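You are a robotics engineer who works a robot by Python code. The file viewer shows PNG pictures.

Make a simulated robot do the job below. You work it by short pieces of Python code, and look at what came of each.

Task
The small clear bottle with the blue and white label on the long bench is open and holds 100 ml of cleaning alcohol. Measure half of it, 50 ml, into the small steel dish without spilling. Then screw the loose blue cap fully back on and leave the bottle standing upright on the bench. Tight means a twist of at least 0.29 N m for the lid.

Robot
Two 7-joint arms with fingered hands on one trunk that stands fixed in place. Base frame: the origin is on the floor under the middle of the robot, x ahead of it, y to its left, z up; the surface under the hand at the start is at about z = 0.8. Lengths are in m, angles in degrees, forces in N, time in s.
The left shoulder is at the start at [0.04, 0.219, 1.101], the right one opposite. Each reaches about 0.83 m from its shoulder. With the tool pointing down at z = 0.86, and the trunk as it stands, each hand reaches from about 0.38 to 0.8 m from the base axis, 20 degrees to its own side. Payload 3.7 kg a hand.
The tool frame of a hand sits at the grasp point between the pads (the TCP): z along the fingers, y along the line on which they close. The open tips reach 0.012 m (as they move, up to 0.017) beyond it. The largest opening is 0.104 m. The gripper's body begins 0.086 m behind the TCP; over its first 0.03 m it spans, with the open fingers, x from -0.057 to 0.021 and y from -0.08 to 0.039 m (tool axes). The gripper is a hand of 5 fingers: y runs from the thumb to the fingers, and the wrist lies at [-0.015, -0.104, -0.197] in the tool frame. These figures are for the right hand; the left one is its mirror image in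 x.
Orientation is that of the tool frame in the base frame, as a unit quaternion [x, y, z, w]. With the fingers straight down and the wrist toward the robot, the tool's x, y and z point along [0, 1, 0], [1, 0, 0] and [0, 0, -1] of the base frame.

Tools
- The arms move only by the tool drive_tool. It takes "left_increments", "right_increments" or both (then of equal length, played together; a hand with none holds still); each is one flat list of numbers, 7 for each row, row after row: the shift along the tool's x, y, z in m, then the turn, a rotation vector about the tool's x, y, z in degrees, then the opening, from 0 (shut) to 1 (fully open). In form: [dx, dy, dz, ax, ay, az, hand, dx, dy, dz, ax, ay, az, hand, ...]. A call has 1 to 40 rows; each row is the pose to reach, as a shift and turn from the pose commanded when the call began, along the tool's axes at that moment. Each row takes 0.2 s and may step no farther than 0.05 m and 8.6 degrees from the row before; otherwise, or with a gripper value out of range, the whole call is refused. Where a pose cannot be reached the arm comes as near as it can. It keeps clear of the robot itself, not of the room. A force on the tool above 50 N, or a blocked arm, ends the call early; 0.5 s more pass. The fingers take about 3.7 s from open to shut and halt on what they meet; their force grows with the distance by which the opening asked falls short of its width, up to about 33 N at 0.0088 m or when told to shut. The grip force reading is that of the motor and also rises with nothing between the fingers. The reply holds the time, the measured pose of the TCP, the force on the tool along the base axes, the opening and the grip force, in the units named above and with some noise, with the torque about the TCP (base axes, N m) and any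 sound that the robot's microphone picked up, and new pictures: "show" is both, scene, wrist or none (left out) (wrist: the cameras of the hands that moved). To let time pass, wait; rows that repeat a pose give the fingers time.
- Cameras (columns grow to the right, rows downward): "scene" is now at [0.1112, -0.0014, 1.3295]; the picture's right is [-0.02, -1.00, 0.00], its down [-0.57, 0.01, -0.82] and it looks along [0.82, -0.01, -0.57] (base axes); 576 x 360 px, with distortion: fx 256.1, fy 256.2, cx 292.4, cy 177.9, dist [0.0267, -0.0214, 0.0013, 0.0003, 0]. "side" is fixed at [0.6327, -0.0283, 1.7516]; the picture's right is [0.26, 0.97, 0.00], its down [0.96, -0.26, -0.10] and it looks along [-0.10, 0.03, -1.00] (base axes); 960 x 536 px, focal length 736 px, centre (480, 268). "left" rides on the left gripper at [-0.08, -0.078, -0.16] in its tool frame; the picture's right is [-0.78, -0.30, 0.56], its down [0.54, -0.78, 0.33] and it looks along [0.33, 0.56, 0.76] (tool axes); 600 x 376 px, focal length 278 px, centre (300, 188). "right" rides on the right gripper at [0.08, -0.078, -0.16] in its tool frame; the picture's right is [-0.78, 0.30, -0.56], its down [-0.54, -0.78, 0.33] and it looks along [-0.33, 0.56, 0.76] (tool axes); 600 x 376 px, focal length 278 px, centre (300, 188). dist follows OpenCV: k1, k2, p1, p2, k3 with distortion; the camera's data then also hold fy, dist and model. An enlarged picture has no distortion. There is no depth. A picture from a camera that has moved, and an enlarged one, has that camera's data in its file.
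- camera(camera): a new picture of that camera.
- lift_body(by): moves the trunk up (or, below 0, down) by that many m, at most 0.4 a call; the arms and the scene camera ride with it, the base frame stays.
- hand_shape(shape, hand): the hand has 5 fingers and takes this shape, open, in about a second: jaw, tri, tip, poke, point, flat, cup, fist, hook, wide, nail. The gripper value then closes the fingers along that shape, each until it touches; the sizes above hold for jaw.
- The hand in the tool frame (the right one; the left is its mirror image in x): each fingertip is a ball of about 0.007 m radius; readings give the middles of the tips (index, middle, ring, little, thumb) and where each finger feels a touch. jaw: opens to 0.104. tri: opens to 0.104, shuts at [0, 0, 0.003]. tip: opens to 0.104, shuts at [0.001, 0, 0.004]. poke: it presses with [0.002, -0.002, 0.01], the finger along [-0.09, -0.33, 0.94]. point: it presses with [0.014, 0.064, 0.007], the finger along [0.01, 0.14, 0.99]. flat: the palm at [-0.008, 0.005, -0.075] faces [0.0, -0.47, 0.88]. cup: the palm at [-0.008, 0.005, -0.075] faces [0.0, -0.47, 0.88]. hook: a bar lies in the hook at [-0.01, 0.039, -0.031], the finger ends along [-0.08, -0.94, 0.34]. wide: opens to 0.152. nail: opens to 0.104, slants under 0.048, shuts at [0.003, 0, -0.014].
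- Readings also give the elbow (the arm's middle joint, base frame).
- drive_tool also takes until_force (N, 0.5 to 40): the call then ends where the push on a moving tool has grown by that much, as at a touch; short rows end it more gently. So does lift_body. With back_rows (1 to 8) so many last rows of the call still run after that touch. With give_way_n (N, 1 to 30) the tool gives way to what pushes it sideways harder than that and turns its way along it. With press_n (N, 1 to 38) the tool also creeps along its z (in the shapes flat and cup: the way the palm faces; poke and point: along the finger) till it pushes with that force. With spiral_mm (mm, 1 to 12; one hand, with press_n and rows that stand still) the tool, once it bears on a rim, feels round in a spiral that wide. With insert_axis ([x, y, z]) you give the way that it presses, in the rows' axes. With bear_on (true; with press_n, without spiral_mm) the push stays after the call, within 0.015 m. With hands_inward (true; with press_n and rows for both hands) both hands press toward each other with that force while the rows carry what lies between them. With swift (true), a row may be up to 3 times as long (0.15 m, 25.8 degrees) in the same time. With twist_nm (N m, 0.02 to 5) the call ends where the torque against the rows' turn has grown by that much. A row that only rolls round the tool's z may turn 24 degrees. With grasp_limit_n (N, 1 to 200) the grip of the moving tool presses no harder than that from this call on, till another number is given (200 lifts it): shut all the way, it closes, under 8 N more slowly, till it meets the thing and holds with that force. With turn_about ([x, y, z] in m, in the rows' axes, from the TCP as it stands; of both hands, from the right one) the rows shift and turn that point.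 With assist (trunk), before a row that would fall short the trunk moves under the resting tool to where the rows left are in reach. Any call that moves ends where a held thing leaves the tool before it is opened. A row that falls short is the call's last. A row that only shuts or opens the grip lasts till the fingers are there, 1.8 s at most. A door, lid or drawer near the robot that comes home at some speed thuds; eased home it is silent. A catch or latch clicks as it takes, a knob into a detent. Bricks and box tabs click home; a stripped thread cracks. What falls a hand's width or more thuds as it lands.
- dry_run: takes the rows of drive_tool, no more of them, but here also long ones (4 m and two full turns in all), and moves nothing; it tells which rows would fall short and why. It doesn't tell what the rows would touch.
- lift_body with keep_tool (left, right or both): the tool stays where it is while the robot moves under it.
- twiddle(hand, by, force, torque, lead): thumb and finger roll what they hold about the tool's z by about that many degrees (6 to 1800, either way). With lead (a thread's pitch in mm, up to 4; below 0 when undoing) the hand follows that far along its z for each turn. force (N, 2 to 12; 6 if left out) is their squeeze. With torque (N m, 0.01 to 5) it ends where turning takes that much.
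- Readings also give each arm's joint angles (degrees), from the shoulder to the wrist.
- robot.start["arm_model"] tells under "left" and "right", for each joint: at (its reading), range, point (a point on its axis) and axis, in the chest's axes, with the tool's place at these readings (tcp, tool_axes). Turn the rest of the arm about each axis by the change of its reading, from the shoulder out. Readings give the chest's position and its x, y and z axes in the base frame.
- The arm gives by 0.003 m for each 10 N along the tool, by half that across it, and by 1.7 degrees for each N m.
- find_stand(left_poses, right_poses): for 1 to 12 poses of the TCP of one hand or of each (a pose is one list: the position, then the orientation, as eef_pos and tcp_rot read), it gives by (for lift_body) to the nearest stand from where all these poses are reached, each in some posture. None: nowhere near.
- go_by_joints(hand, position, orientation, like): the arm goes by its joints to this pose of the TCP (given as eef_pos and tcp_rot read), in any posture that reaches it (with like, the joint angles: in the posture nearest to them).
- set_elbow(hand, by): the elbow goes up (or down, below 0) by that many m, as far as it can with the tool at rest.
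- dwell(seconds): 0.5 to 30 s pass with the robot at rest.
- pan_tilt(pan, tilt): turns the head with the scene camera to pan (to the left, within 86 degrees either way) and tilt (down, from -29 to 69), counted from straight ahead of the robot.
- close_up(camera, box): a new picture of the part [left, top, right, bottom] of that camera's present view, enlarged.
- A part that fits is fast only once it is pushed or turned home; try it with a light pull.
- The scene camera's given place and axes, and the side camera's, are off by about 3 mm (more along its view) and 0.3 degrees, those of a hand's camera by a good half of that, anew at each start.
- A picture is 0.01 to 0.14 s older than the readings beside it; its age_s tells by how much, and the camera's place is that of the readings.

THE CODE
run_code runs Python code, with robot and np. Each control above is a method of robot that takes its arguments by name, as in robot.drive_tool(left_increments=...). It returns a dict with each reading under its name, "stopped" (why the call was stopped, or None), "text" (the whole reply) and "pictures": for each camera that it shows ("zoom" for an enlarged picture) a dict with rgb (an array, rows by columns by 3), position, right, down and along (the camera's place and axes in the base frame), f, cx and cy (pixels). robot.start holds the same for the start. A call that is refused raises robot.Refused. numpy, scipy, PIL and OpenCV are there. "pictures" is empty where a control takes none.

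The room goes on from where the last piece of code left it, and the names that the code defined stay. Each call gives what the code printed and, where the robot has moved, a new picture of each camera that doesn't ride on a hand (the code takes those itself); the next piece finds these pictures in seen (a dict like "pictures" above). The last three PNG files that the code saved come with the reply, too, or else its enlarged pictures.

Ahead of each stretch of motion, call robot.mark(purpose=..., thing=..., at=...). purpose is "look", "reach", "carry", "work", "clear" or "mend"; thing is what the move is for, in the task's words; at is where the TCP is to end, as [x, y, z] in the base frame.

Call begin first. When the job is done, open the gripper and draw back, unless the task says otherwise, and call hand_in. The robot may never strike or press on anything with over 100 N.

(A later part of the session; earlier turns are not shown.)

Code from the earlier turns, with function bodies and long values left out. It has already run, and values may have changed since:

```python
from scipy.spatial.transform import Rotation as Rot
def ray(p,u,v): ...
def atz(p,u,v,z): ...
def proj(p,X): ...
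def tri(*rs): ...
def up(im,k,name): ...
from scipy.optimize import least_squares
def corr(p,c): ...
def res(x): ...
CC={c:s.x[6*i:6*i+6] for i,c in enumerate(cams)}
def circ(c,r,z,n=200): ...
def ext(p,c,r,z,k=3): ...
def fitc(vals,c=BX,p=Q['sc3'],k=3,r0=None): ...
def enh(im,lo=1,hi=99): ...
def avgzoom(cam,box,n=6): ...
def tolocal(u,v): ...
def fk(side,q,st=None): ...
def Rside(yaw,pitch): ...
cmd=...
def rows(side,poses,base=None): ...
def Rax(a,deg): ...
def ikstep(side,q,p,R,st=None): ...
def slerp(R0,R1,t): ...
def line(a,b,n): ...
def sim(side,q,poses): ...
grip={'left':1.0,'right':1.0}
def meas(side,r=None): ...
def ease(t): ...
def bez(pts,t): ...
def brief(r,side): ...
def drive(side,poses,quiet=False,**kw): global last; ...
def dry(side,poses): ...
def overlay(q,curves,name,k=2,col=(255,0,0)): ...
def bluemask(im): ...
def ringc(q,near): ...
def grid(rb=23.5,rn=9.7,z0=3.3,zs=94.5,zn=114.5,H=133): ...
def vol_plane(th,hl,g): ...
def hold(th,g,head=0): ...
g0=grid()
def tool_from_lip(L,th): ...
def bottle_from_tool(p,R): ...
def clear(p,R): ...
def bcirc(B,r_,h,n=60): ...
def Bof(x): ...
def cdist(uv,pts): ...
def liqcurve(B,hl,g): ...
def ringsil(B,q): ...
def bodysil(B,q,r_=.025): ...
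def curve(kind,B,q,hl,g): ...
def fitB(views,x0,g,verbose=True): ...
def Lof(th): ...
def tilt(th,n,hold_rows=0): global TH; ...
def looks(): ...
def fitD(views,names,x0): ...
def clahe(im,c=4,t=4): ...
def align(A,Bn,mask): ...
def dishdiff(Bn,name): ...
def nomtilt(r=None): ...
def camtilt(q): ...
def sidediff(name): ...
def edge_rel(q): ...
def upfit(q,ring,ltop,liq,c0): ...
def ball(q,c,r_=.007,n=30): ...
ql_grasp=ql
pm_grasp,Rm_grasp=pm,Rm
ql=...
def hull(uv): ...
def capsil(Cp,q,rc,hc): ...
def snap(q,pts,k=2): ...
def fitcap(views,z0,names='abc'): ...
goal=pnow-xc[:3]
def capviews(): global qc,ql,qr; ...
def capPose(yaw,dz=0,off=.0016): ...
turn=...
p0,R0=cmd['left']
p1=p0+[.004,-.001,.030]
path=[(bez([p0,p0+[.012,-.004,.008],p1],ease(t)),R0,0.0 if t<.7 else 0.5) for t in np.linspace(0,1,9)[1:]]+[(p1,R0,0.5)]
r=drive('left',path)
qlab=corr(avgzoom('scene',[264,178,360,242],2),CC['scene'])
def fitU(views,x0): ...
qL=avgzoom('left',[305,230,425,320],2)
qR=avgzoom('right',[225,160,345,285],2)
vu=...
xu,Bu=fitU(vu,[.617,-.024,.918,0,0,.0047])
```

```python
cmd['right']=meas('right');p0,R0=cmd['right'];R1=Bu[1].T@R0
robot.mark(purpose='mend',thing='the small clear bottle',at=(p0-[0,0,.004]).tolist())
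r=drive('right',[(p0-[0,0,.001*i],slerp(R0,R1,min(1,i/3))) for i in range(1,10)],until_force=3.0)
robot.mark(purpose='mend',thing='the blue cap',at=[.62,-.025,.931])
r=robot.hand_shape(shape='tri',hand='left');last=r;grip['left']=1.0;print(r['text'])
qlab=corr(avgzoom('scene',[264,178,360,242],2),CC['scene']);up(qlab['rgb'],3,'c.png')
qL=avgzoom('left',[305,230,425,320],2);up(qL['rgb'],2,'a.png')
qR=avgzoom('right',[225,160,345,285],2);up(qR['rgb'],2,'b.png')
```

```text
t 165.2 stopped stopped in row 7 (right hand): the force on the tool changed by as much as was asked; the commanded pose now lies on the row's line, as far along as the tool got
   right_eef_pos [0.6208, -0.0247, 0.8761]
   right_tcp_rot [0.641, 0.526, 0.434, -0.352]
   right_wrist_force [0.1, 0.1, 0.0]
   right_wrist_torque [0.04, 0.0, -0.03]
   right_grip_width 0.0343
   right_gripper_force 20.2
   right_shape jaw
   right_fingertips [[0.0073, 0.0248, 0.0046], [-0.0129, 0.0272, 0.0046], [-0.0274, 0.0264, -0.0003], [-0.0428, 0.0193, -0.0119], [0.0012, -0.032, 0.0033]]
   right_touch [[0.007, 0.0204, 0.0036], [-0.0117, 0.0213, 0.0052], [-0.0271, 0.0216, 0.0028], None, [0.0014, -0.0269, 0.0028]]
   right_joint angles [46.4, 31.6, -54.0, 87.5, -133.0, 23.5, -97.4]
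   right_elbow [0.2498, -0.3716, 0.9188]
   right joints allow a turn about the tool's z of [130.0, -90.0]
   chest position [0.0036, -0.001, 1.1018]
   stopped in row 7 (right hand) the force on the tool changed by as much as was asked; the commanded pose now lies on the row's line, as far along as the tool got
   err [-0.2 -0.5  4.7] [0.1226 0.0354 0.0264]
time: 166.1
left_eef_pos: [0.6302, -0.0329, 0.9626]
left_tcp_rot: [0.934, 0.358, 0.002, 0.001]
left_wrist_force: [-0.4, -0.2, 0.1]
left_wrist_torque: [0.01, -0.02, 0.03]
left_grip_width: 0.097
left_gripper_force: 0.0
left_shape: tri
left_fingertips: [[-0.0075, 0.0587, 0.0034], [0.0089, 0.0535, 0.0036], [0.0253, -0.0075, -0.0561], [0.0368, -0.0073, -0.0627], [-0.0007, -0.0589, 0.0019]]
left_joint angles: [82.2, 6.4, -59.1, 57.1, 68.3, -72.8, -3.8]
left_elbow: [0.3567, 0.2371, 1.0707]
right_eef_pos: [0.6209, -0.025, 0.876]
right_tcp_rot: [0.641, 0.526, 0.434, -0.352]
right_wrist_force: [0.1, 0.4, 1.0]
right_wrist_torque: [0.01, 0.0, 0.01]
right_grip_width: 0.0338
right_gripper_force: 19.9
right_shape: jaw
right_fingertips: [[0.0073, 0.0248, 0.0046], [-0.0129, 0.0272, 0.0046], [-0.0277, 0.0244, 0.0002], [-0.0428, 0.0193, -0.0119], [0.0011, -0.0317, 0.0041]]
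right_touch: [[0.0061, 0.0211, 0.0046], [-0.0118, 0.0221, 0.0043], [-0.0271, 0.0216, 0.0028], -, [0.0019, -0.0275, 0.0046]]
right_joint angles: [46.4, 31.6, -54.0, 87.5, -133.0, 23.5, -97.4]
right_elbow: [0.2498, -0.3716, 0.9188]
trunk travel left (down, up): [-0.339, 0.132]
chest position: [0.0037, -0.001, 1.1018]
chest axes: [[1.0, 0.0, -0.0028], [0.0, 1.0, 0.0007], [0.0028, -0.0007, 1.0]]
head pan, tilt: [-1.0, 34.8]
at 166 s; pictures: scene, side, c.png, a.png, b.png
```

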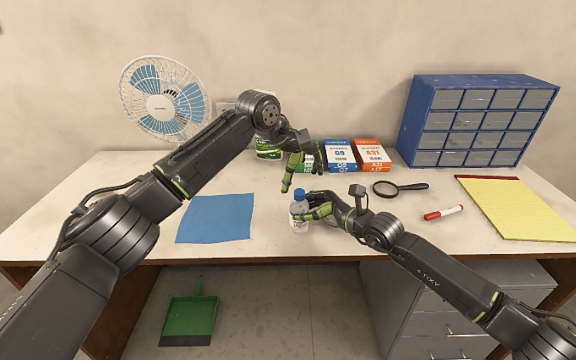

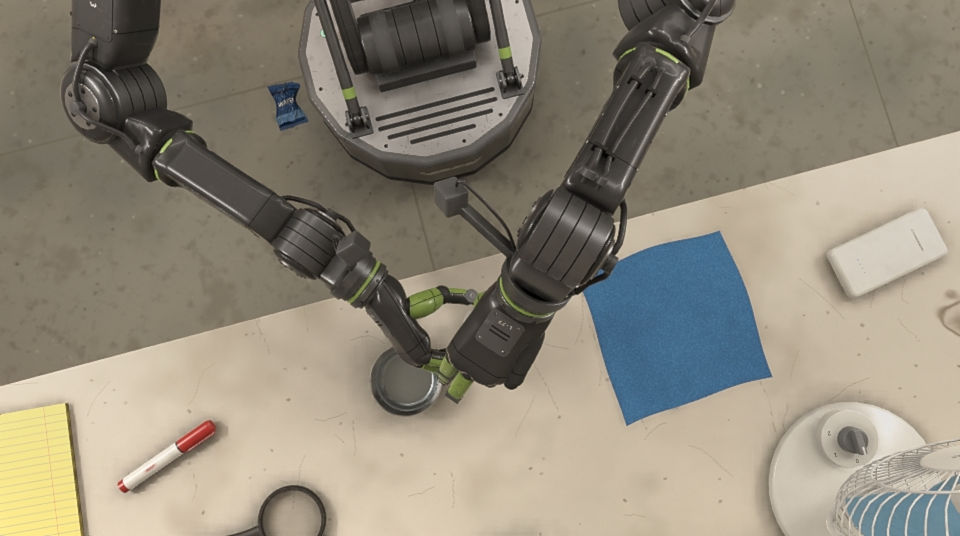

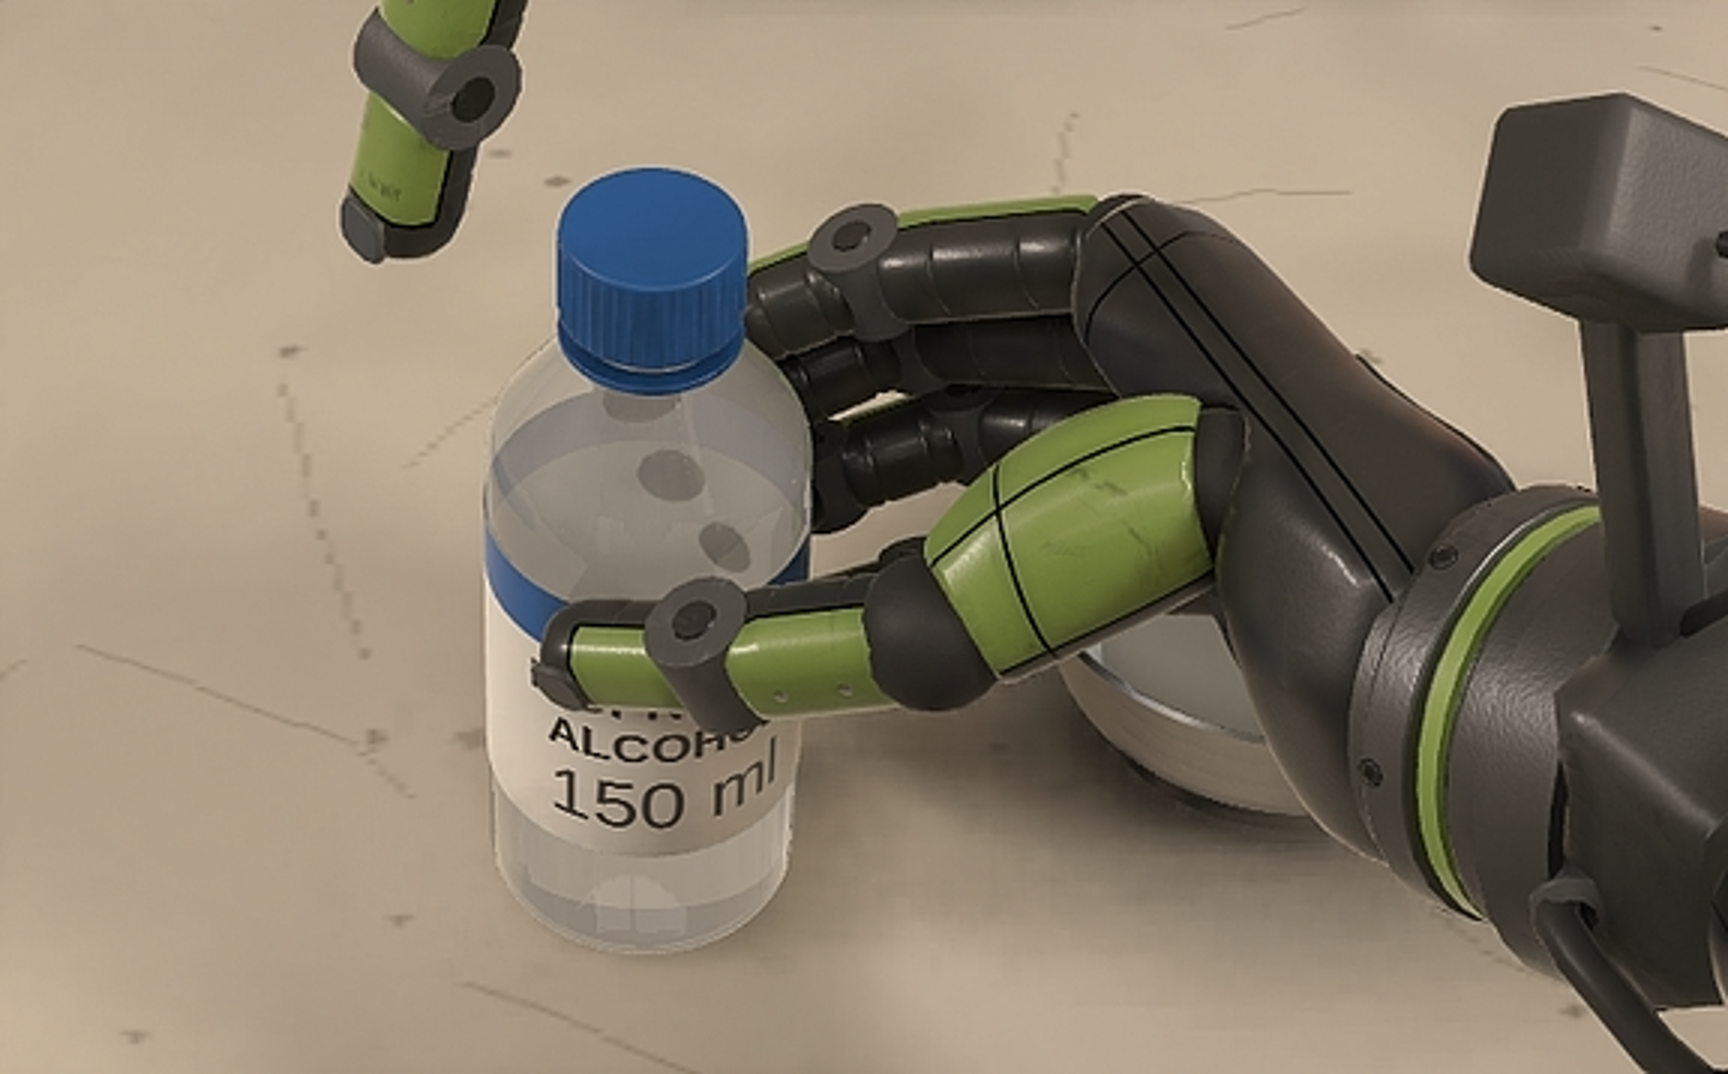

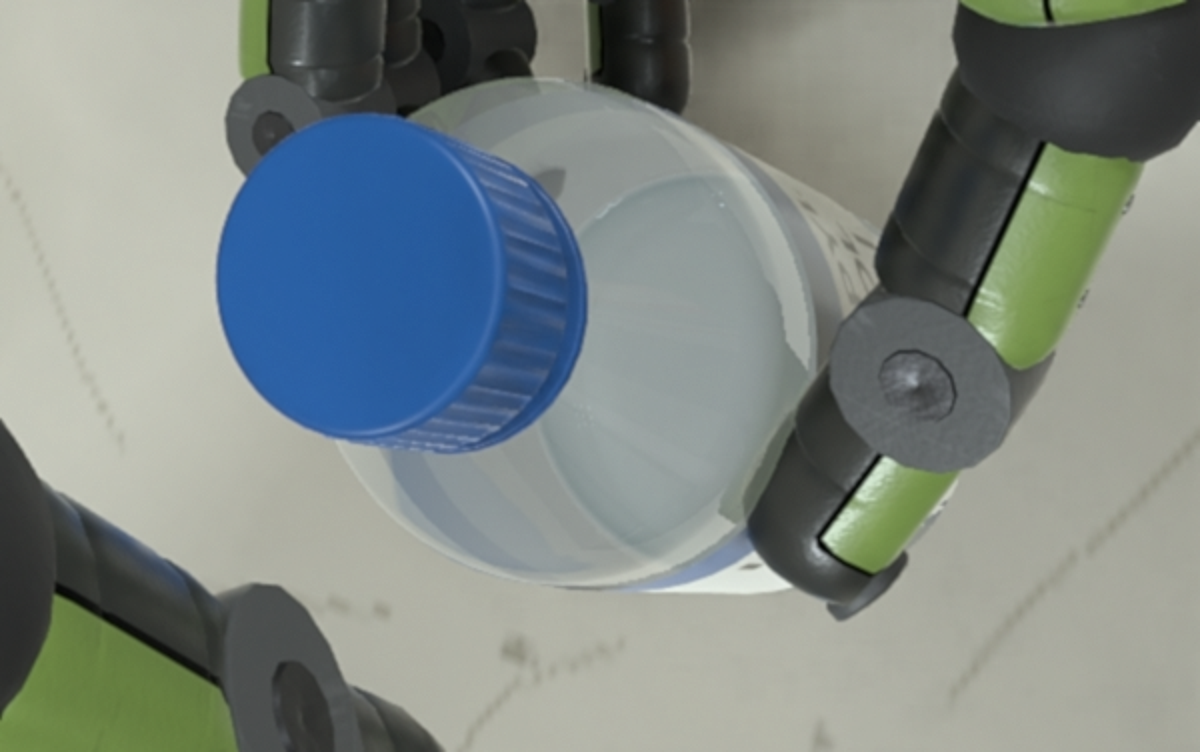

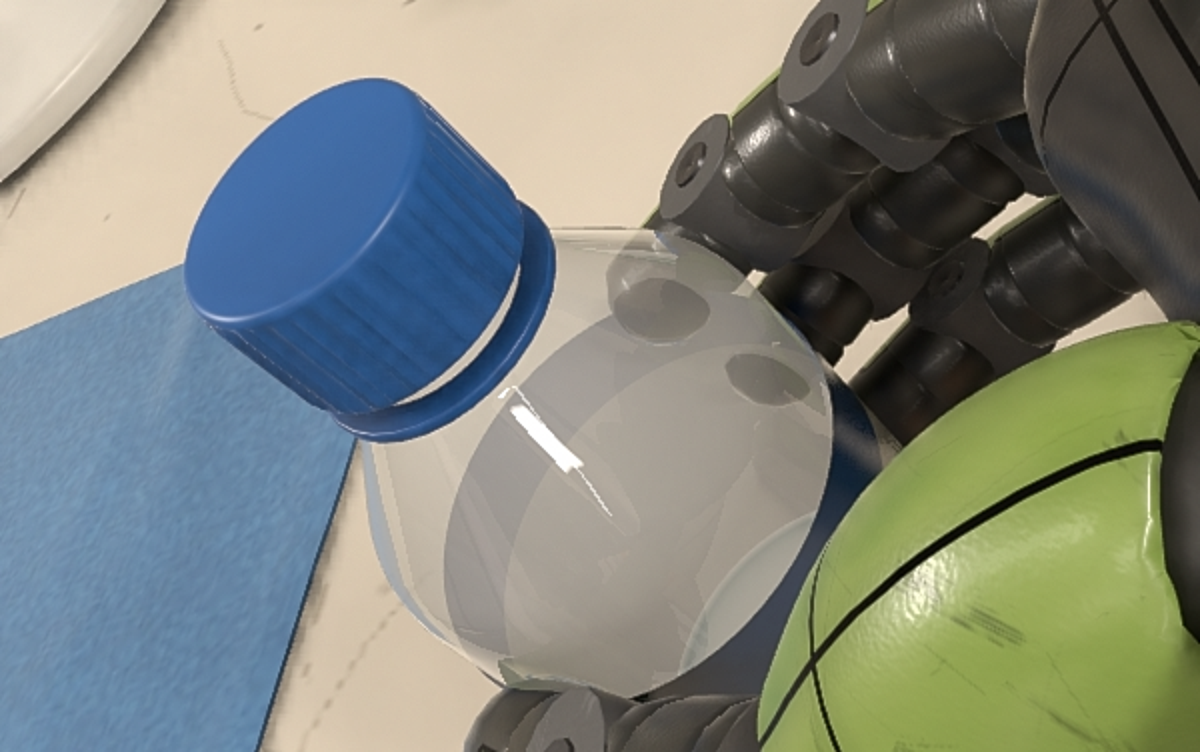

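```python
vu=[(qlab,3,{'cap':snap(qlab,[(652,167),(712,182),(745,220),(747,290),(595,180),(558,235),(558,305)],3),'ring':snap(qlab,[(561,350),(594,383),(652,396),(709,381),(742,347)],3),
'lsil':[(483,545),(487,720),(811,560),(800,740)],'lbot':[(508,803),(568,844),(643,857),(718,843),(778,803)],'body':[(494,840),(794,840)]}),
(qL,2,{'cap':snap(qL,[(362,113),(293,134),(240,190),(217,275),(232,350),(280,412),(440,133),(500,158),(400,448)]),'ring':snap(qL,[(565,220),(587,290),(577,358),(540,418),(490,447)]),
'lsil':[(775,168),(865,219),(670,592),(750,594)],'ltop':[(780,218),(810,290),(816,345),(720,542),(670,574)]}),
(qR,2,{'cap':snap(qR,[(372,78),(305,97),(240,152),(197,220),(184,275),(197,315),(435,107),(500,172),(260,367),(305,396)]),'ring':snap(qR,[(541,218),(555,258),(537,330),(488,392),(435,428),(385,442),(347,430)]),
'ltop':[(824,367),(833,425),(824,490),(797,550),(748,615),(690,668),(640,695),(600,322),(540,364),(485,432),(452,505),(444,575)]})]
xu,Bu=fitU(vu,[.617,-.024,.918,0,0,.0047])
```

```text
0 cap [-0.   0.1  0.3  0.   0.1  0.2  0.2]
0 ring [0.3 0.1 0.2 0.1 0.2]
0 lsil [-0.1  0.1 -0.2  0.1]
0 lbot [ 0.5  0.3 -0.1 -0.2  0. ]
0 body [ 0.3 -0.3]
1 cap [-0.1 -0.2  0.   0.1  0.1  0.1 -0.2 -0.3 -0.5]
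1 ring [ 0.  -0.1 -0.  -0.1 -0. ]
1 lsil [ 0.1  0.3 -0.1 -0.1]
1 ltop [-0.2  0.   0.  -0.4 -0.1]
2 cap [ 0.2 -0.  -0.  -0.  -0.5  0.   0.2  0.1 -0.1  0.3]
2 ring [ 0.3  0.1 -0.  -0.   0.   0.1  0.2]
2 ltop [ 0.3  0.1  0.1 -0.1 -0.3 -0.   0.1 -0.2 -0.  -0.1 -0.1 -0.3]
ring [ 0.6163 -0.0243  0.9162] tilt [-0.1427 -2.5748] cap 4.439322726286332 base [ 0.6215 -0.0246  0.8   ] shifts [ 0.9792 -0.6066  0.045  -2.8249 -0.259   0.7414  1.8458  0.9246 -0.7906]
at 166 s; pictures: none, as the robot has not moved
```

```python
cmd['right']=meas('right');p0,R0=cmd['right'];piv=Bu[0]
path=[(piv+Rax([0,1,0],2.2*t)@(p0-piv)-[0,0,.0015*t],Rax([0,1,0],2.2*t)@R0) for t in(.2,.5,.8,1)]
robot.mark(purpose='mend',thing='the small clear bottle',at=path[-1][0].tolist())
r=drive('right',path)
qlab=corr(avgzoom('scene',[264,178,360,242],2),CC['scene']);up(qlab['rgb'],3,'c.png')
qL=avgzoom('left',[305,230,425,320],2);up(qL['rgb'],2,'a.png')
qR=avgzoom('right',[225,160,345,285],2);up(qR['rgb'],2,'b.png')
```

```text
t 167.2 stopped None
   right_eef_pos [0.6243, -0.0246, 0.8743]
   right_tcp_rot [0.649, 0.52, 0.422, -0.36]
   right_wrist_force [-0.2, 0.0, 2.4]
   right_wrist_torque [0.05, 0.01, -0.01]
   right_grip_width 0.0338
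   right_gripper_force 19.6
   right_shape jaw
   right_fingertips [[0.0073, 0.0248, 0.0046], [-0.0129, 0.0272, 0.0046], [-0.0277, 0.0244, 0.0002], [-0.0428, 0.0193, -0.0119], [0.002, -0.0319, 0.004]]
   right_touch [[0.0062, 0.0207, 0.0037], [-0.0111, 0.0224, 0.0051], [-0.0273, 0.0207, 0.0018], None, [0.0022, -0.028, 0.0038]]
   right_joint angles [47.9, 31.4, -55.0, 86.4, -130.7, 24.9, -97.5]
   right_elbow [0.2531, -0.3718, 0.9244]
   right joints allow a turn about the tool's z of [120.0, -90.0]
   chest position [0.0036, -0.0011, 1.1019]
   err [ 0.4828  0.4    -0.1666] [-0.1608 -0.1955 -0.038 ]
at 167 s; pictures: scene, side, c.png, a.png, b.png
```

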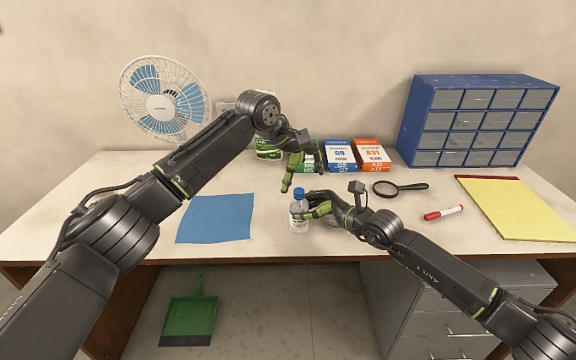

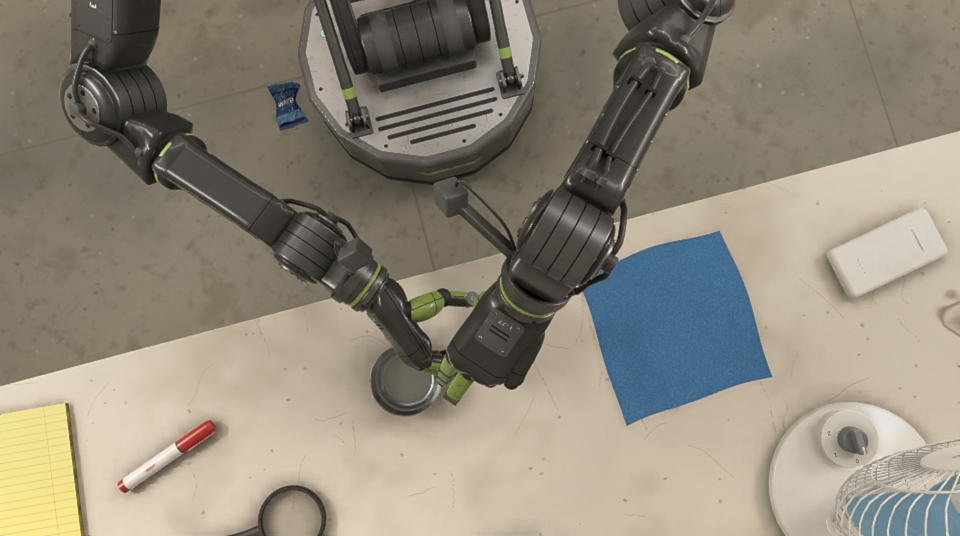

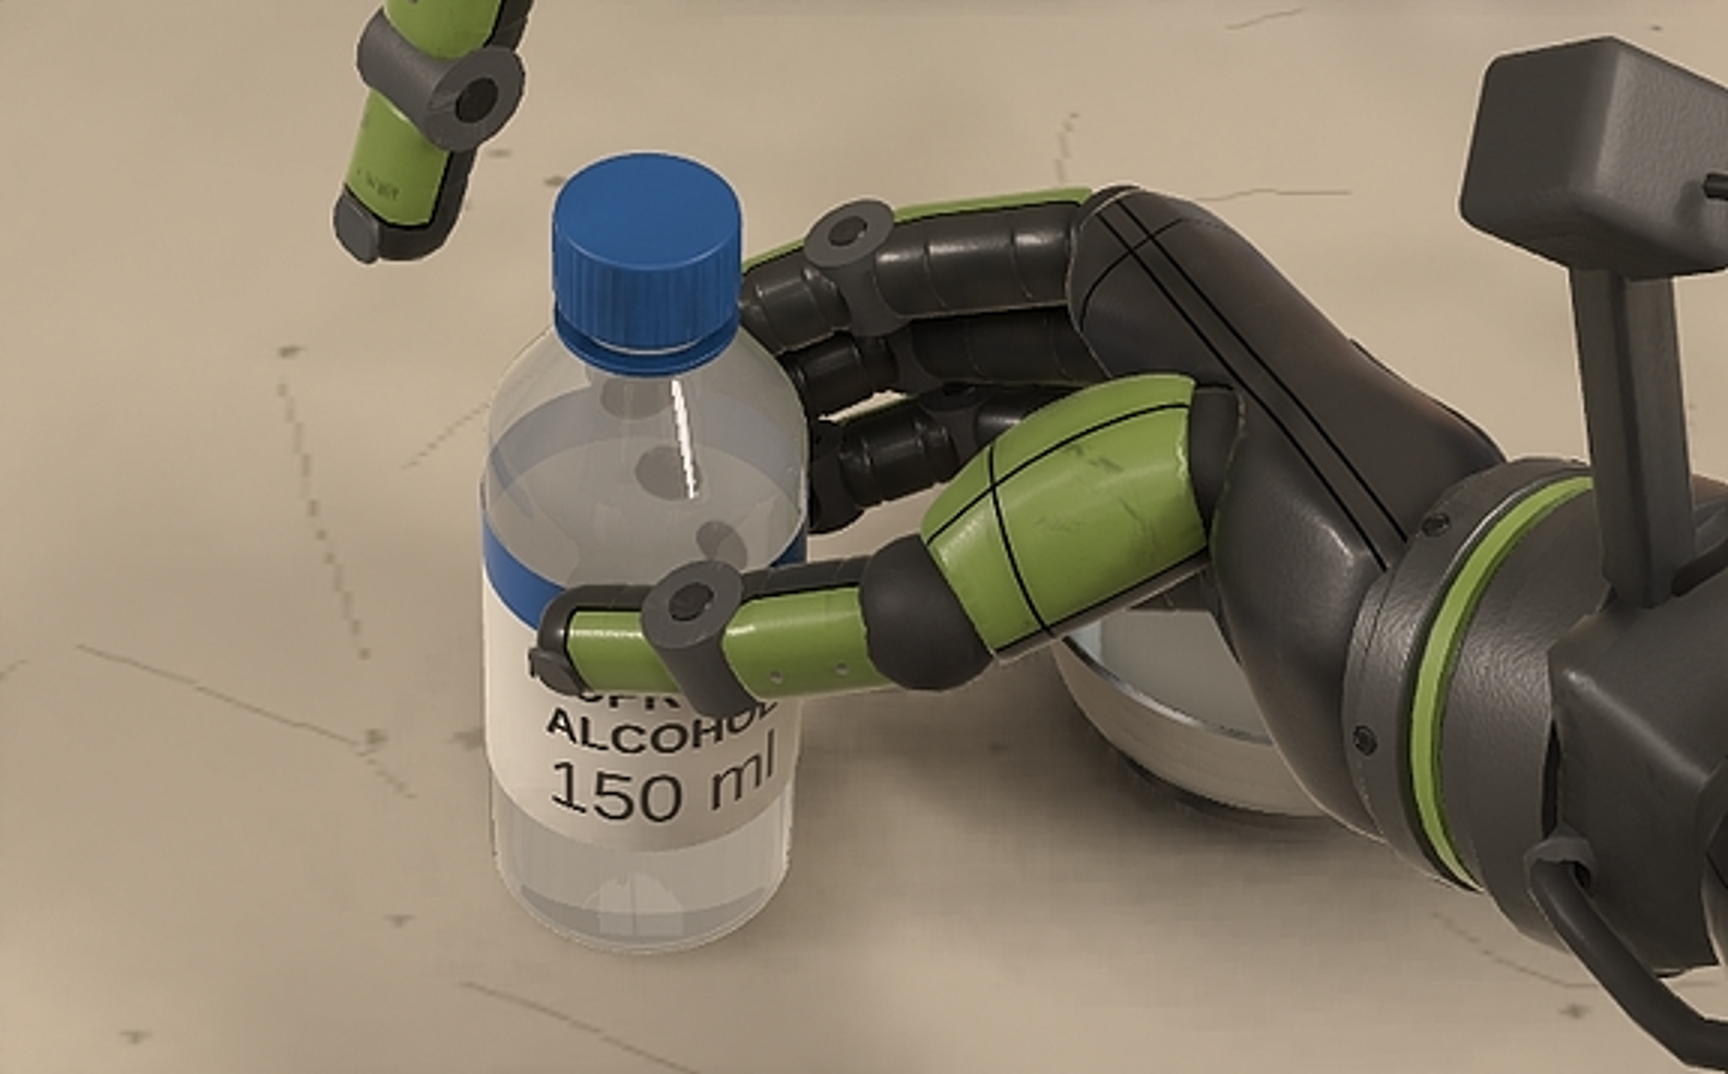

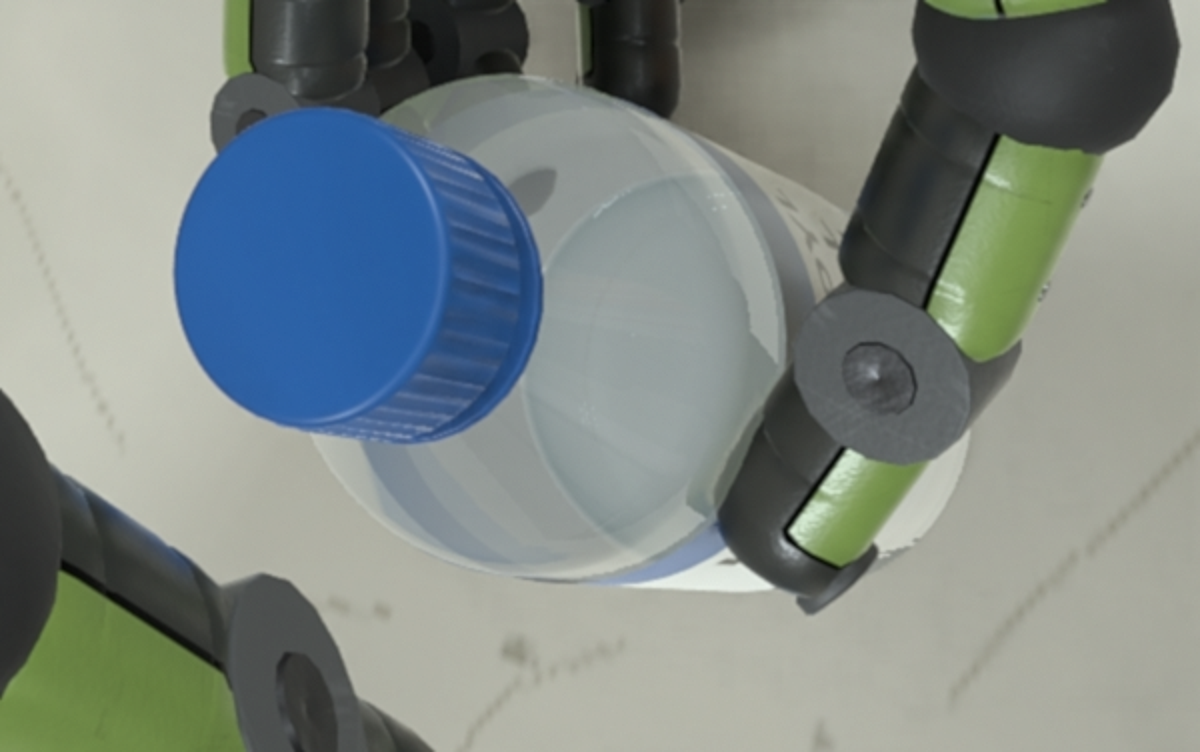

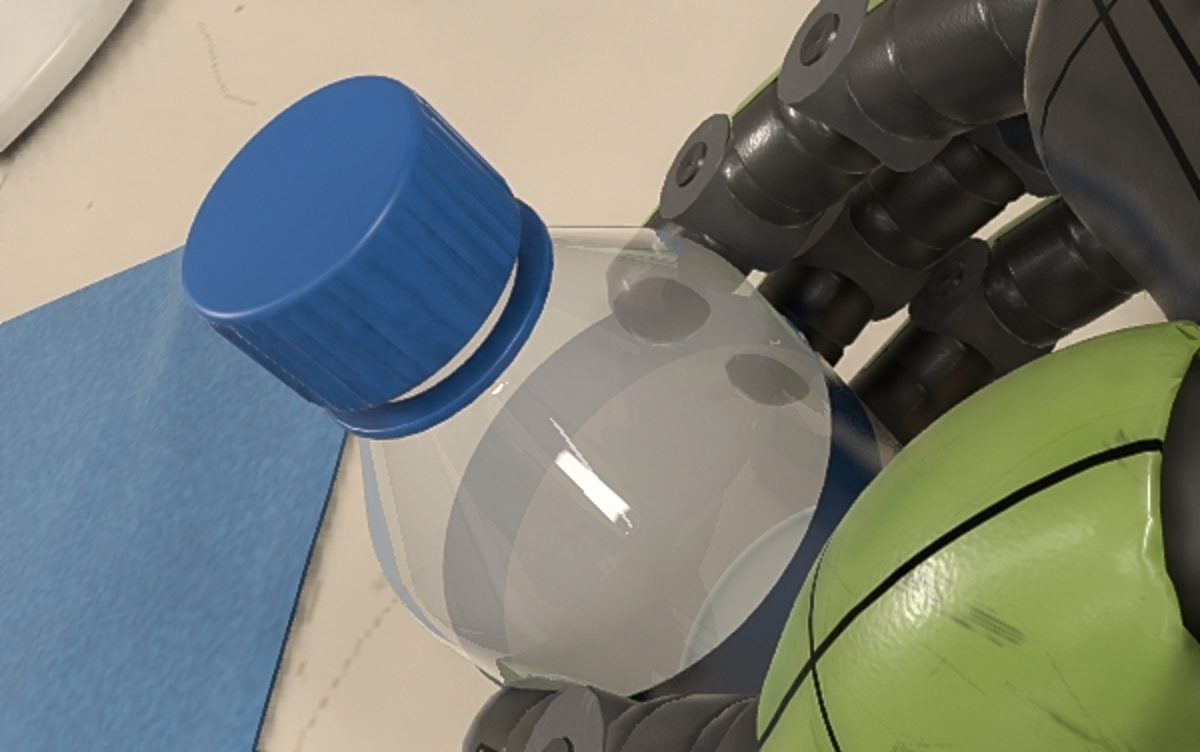

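```python
def captool(q,u,v,ztool):
    Cm=np.stack([q['right'],q['down'],q['along']],1);Ct=Rm_grasp.T@np.stack([ql_grasp[k] for k in('right','down','along')],1)
    d=Ct@np.array([(u-q['cx'])/q['f'],(v-q['cy'])/q['f'],1]);o=np.array([-.0801,-.0784,-.1613]);return o+d*(ztool-o[2])/d[2]
cal=np.array([0,-.0016,-.0027])-captool(ql,455/2,385/2,-.0027);print('cal',cal)
pm,Rm=meas('left');ct=captool(qL,311/2,270/2,pm[2]-.9339)+cal;cw=pm+Rm@ct;print(ct,cw)
C=np.array([cw[0],cw[1],goal[2]+.0030])
cmd['left']=meas('left');p0,R0=cmd['left'];p1,R1=capPose(-20,off=.001);n=14
path=[(bez([p0,p1+[0,0,.035],p1+[0,0,.02],p1],ease(t)),slerp(R0,R1,ease(min(1,t*1.3))),max(.42,1-t*.8)) for t in np.linspace(0,1,n+1)[1:]]
if dry('left',path):
    robot.mark(purpose='mend',thing='the blue cap',at=p1.tolist())
    r=drive('left',path)
    capviews()
```

```text
cal [-0.0017 -0.0007  0.    ]
[-0.0001 -0.0131  0.0288] [ 0.6214 -0.0234  0.9339]
max step 0.004710607597114639 3.8950134456895222
every row is in reach
left fingertips at the last pose, as now bent (base frame): [[0.674, -0.051, 0.927], [0.68, -0.035, 0.926], [0.624, 0.003, 0.986], [0.626, 0.014, 0.992], [0.566, -0.003, 0.928]]
t 170.2 stopped None
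   left_eef_pos [0.622, -0.0222, 0.9298]
   left_tcp_rot [0.819, 0.573, -0.001, -0.002]
   left_wrist_force [0.0, -0.4, 0.2]
   left_wrist_torque [0.0, -0.01, 0.01]
   left_grip_width 0.0427
   left_gripper_force 0.1
   left_shape tri
   left_fingertips [[-0.0094, 0.029, 0.004], [0.0087, 0.0285, 0.0038], [0.025, -0.0068, -0.0548], [0.0368, -0.0073, -0.0627], [0.0001, -0.0298, 0.0022]]
   left_joint angles [78.5, 8.7, -64.5, 69.9, 49.3, -77.0, 34.4]
   left_elbow [0.3524, 0.2483, 1.0459]
   left joints allow a turn about the tool's z of [60.0, -80.0]
   chest position [0.0031, -0.0011, 1.101]
   err [-0.353   1.5098 -0.0323] [ 0.1221  0.2254 -0.0441]
at 170 s; pictures: scene, side, a.png, b.png, c.png
```

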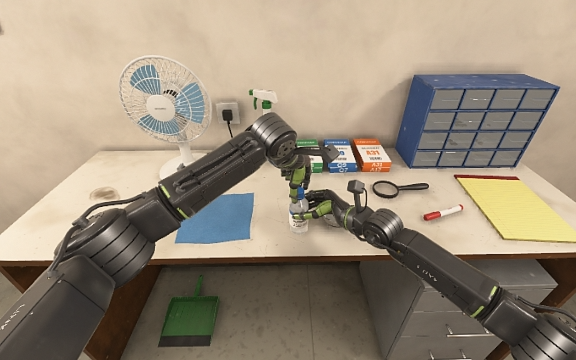

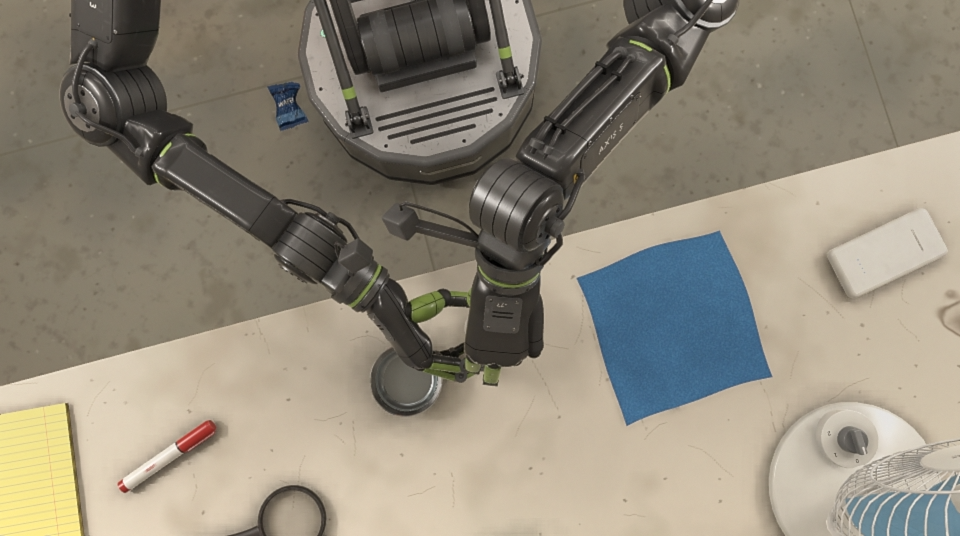

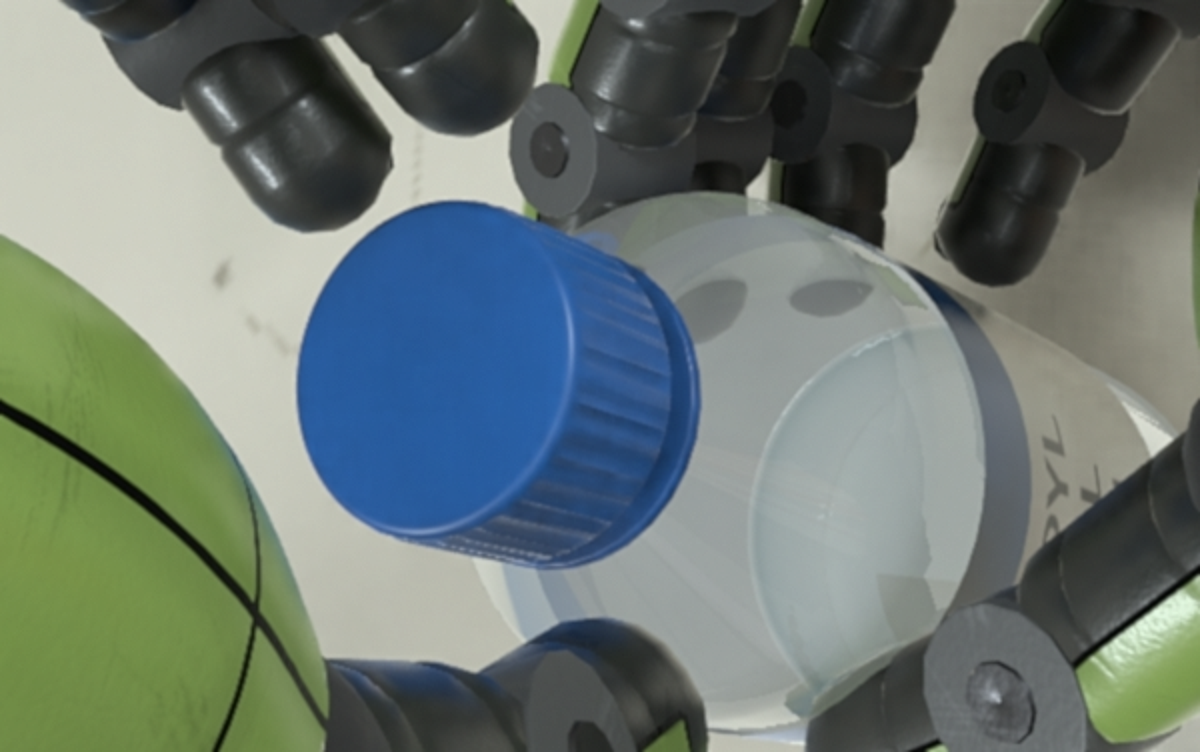

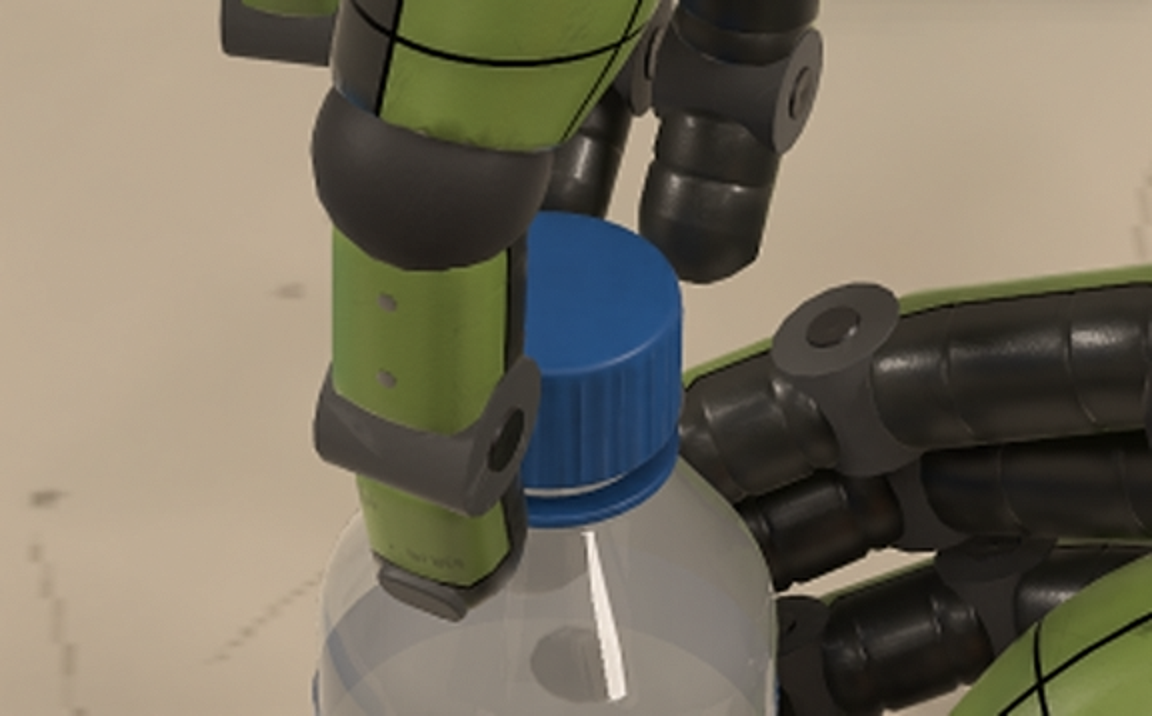

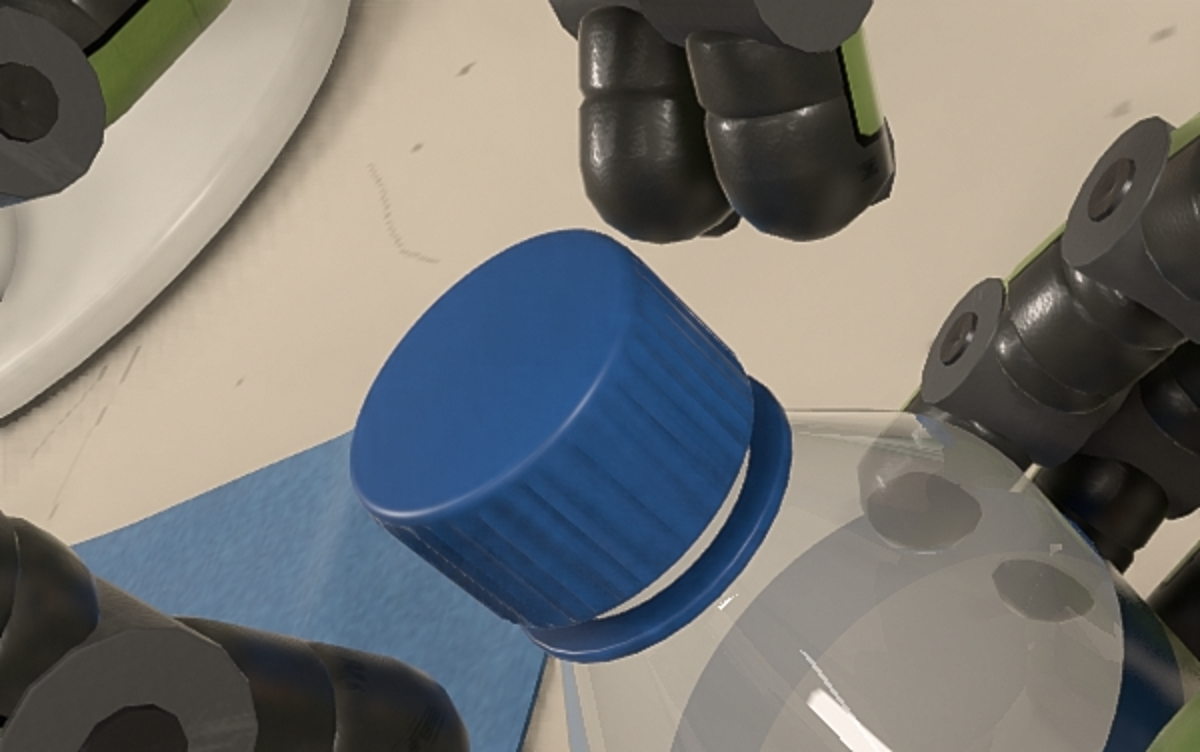

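```python
pm,Rm=meas('left');ct=captool(ql,436/2,369/2,pm[2]-.9339)+cal;print(ct)
p0,R0=cmd['left']
robot.mark(purpose='work',thing='screw the blue cap tight',at=p0.tolist())
r=drive('left',[(p0,R0,0.0)],grasp_limit_n=200)
print('right',r['right_wrist_force'],r['right_wrist_torque'])
tc=r.get('left_touch');off=np.array([ct[0],ct[1],0]);log=[]
def step(deg,n,**kw):
    r=turn(deg,n,quiet=True,**kw);pm,Rm=meas('left');c=pm+Rm@off
    tl=(np.array(r['left_wrist_torque'])+np.cross(pm-c,r['left_wrist_force']))[2];pr=meas('right')[0]
    tr=(np.array(r['right_wrist_torque'])+np.cross(pr-c,r['right_wrist_force']))[2]
    print('  twist L %.2f R %.2f'%(tl,tr),'F',r['left_wrist_force'],'grip',r['left_gripper_force'],r['left_grip_width'],'tips',[r['left_fingertips'][i] for i in(0,1,4)]);log.append((tl,tr));return r,tl,tr
if tc and tc[0] and tc[1] and tc[4] and np.linalg.norm(r['left_wrist_force'])<6:
    for i in range(3):
        r,tl,tr=step(5,4,twist_nm=0.33)
        if r['stopped'] or tl>.22 or np.linalg.norm(r['left_wrist_force'])>5:break
capviews()
```

```text
[ 0.0005 -0.0002 -0.0041]
t 172.1 stopped None
   left_eef_pos [0.6218, -0.0222, 0.9293]
   left_tcp_rot [0.82, 0.573, -0.001, -0.002]
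   left_wrist_force [-1.1, 1.0, -0.6]
   left_mean force [-0.11, 0.19, 0.05]
   left_wrist_torque [-0.02, -0.02, -0.01]
   left_grip_width 0.0196
   left_gripper_force 23.3
   left_shape tri
   left_fingertips [[-0.009, 0.0167, 0.0031], [0.0106, 0.0151, 0.0026], [0.0255, -0.0067, -0.0603], [0.0359, -0.0085, -0.0654], [0.001, -0.0173, 0.0021]]
   left_touch [[-0.0071, 0.0135, 0.0029], [0.0066, 0.012, 0.0029], None, None, [-0.0003, -0.0133, 0.0017]]
   left_joint angles [78.4, 8.8, -64.5, 70.0, 49.3, -77.0, 34.5]
   left_elbow [0.3524, 0.2476, 1.0462]
   left joints allow a turn about the tool's z of [60.0, -80.0]
   chest position [0.0033, -0.0012, 1.101]
   err [-0.553   1.5098 -0.5323] [ 0.122   0.2252 -0.1098]
right [1.4, -0.6, 3.0] [0.03, 0.1, 0.01]
   err [0.0894 1.2072 0.0093] [0.1317 0.2198 0.0918]
yaw -24.908153839895366 right [-0.5, -2.3, 3.9] [0.07, 0.05, -0.02]
  twist L 0.06 R -0.03 F [0.4, 0.9, 0.8] grip 33.0 0.0189 tips [[-0.0085, 0.0174, 0.0044], [0.0085, 0.0143, 0.0022], [-0.0009, -0.0179, 0.0025]]
   err [-1.0686  0.2009  0.151 ] [-0.1985 -0.1146  0.2572]
yaw -29.742600574656706 right [-2.1, -1.1, 2.9] [0.05, 0.05, -0.17]
  twist L 0.15 R -0.18 F [0.9, 1.4, 0.6] grip 32.8 0.0173 tips [[-0.0096, 0.0172, 0.0045], [0.0093, 0.0128, 0.0032], [-0.0022, -0.0164, 0.0022]]
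   err [-1.1273  1.5909  1.2927] [-0.0487 -0.1546  0.437 ]
yaw -34.5630617886842 right [-0.8, -0.7, 3.6] [-0.01, 0.0, -0.25]
  twist L 0.28 R -0.26 F [1.9, -0.1, -0.1] grip 33.7 0.0173 tips [[-0.0096, 0.0172, 0.0045], [0.0093, 0.0128, 0.0032], [-0.0033, -0.0169, 0.0015]]
at 176 s; pictures: scene, side, a.png, b.png, c.png
```

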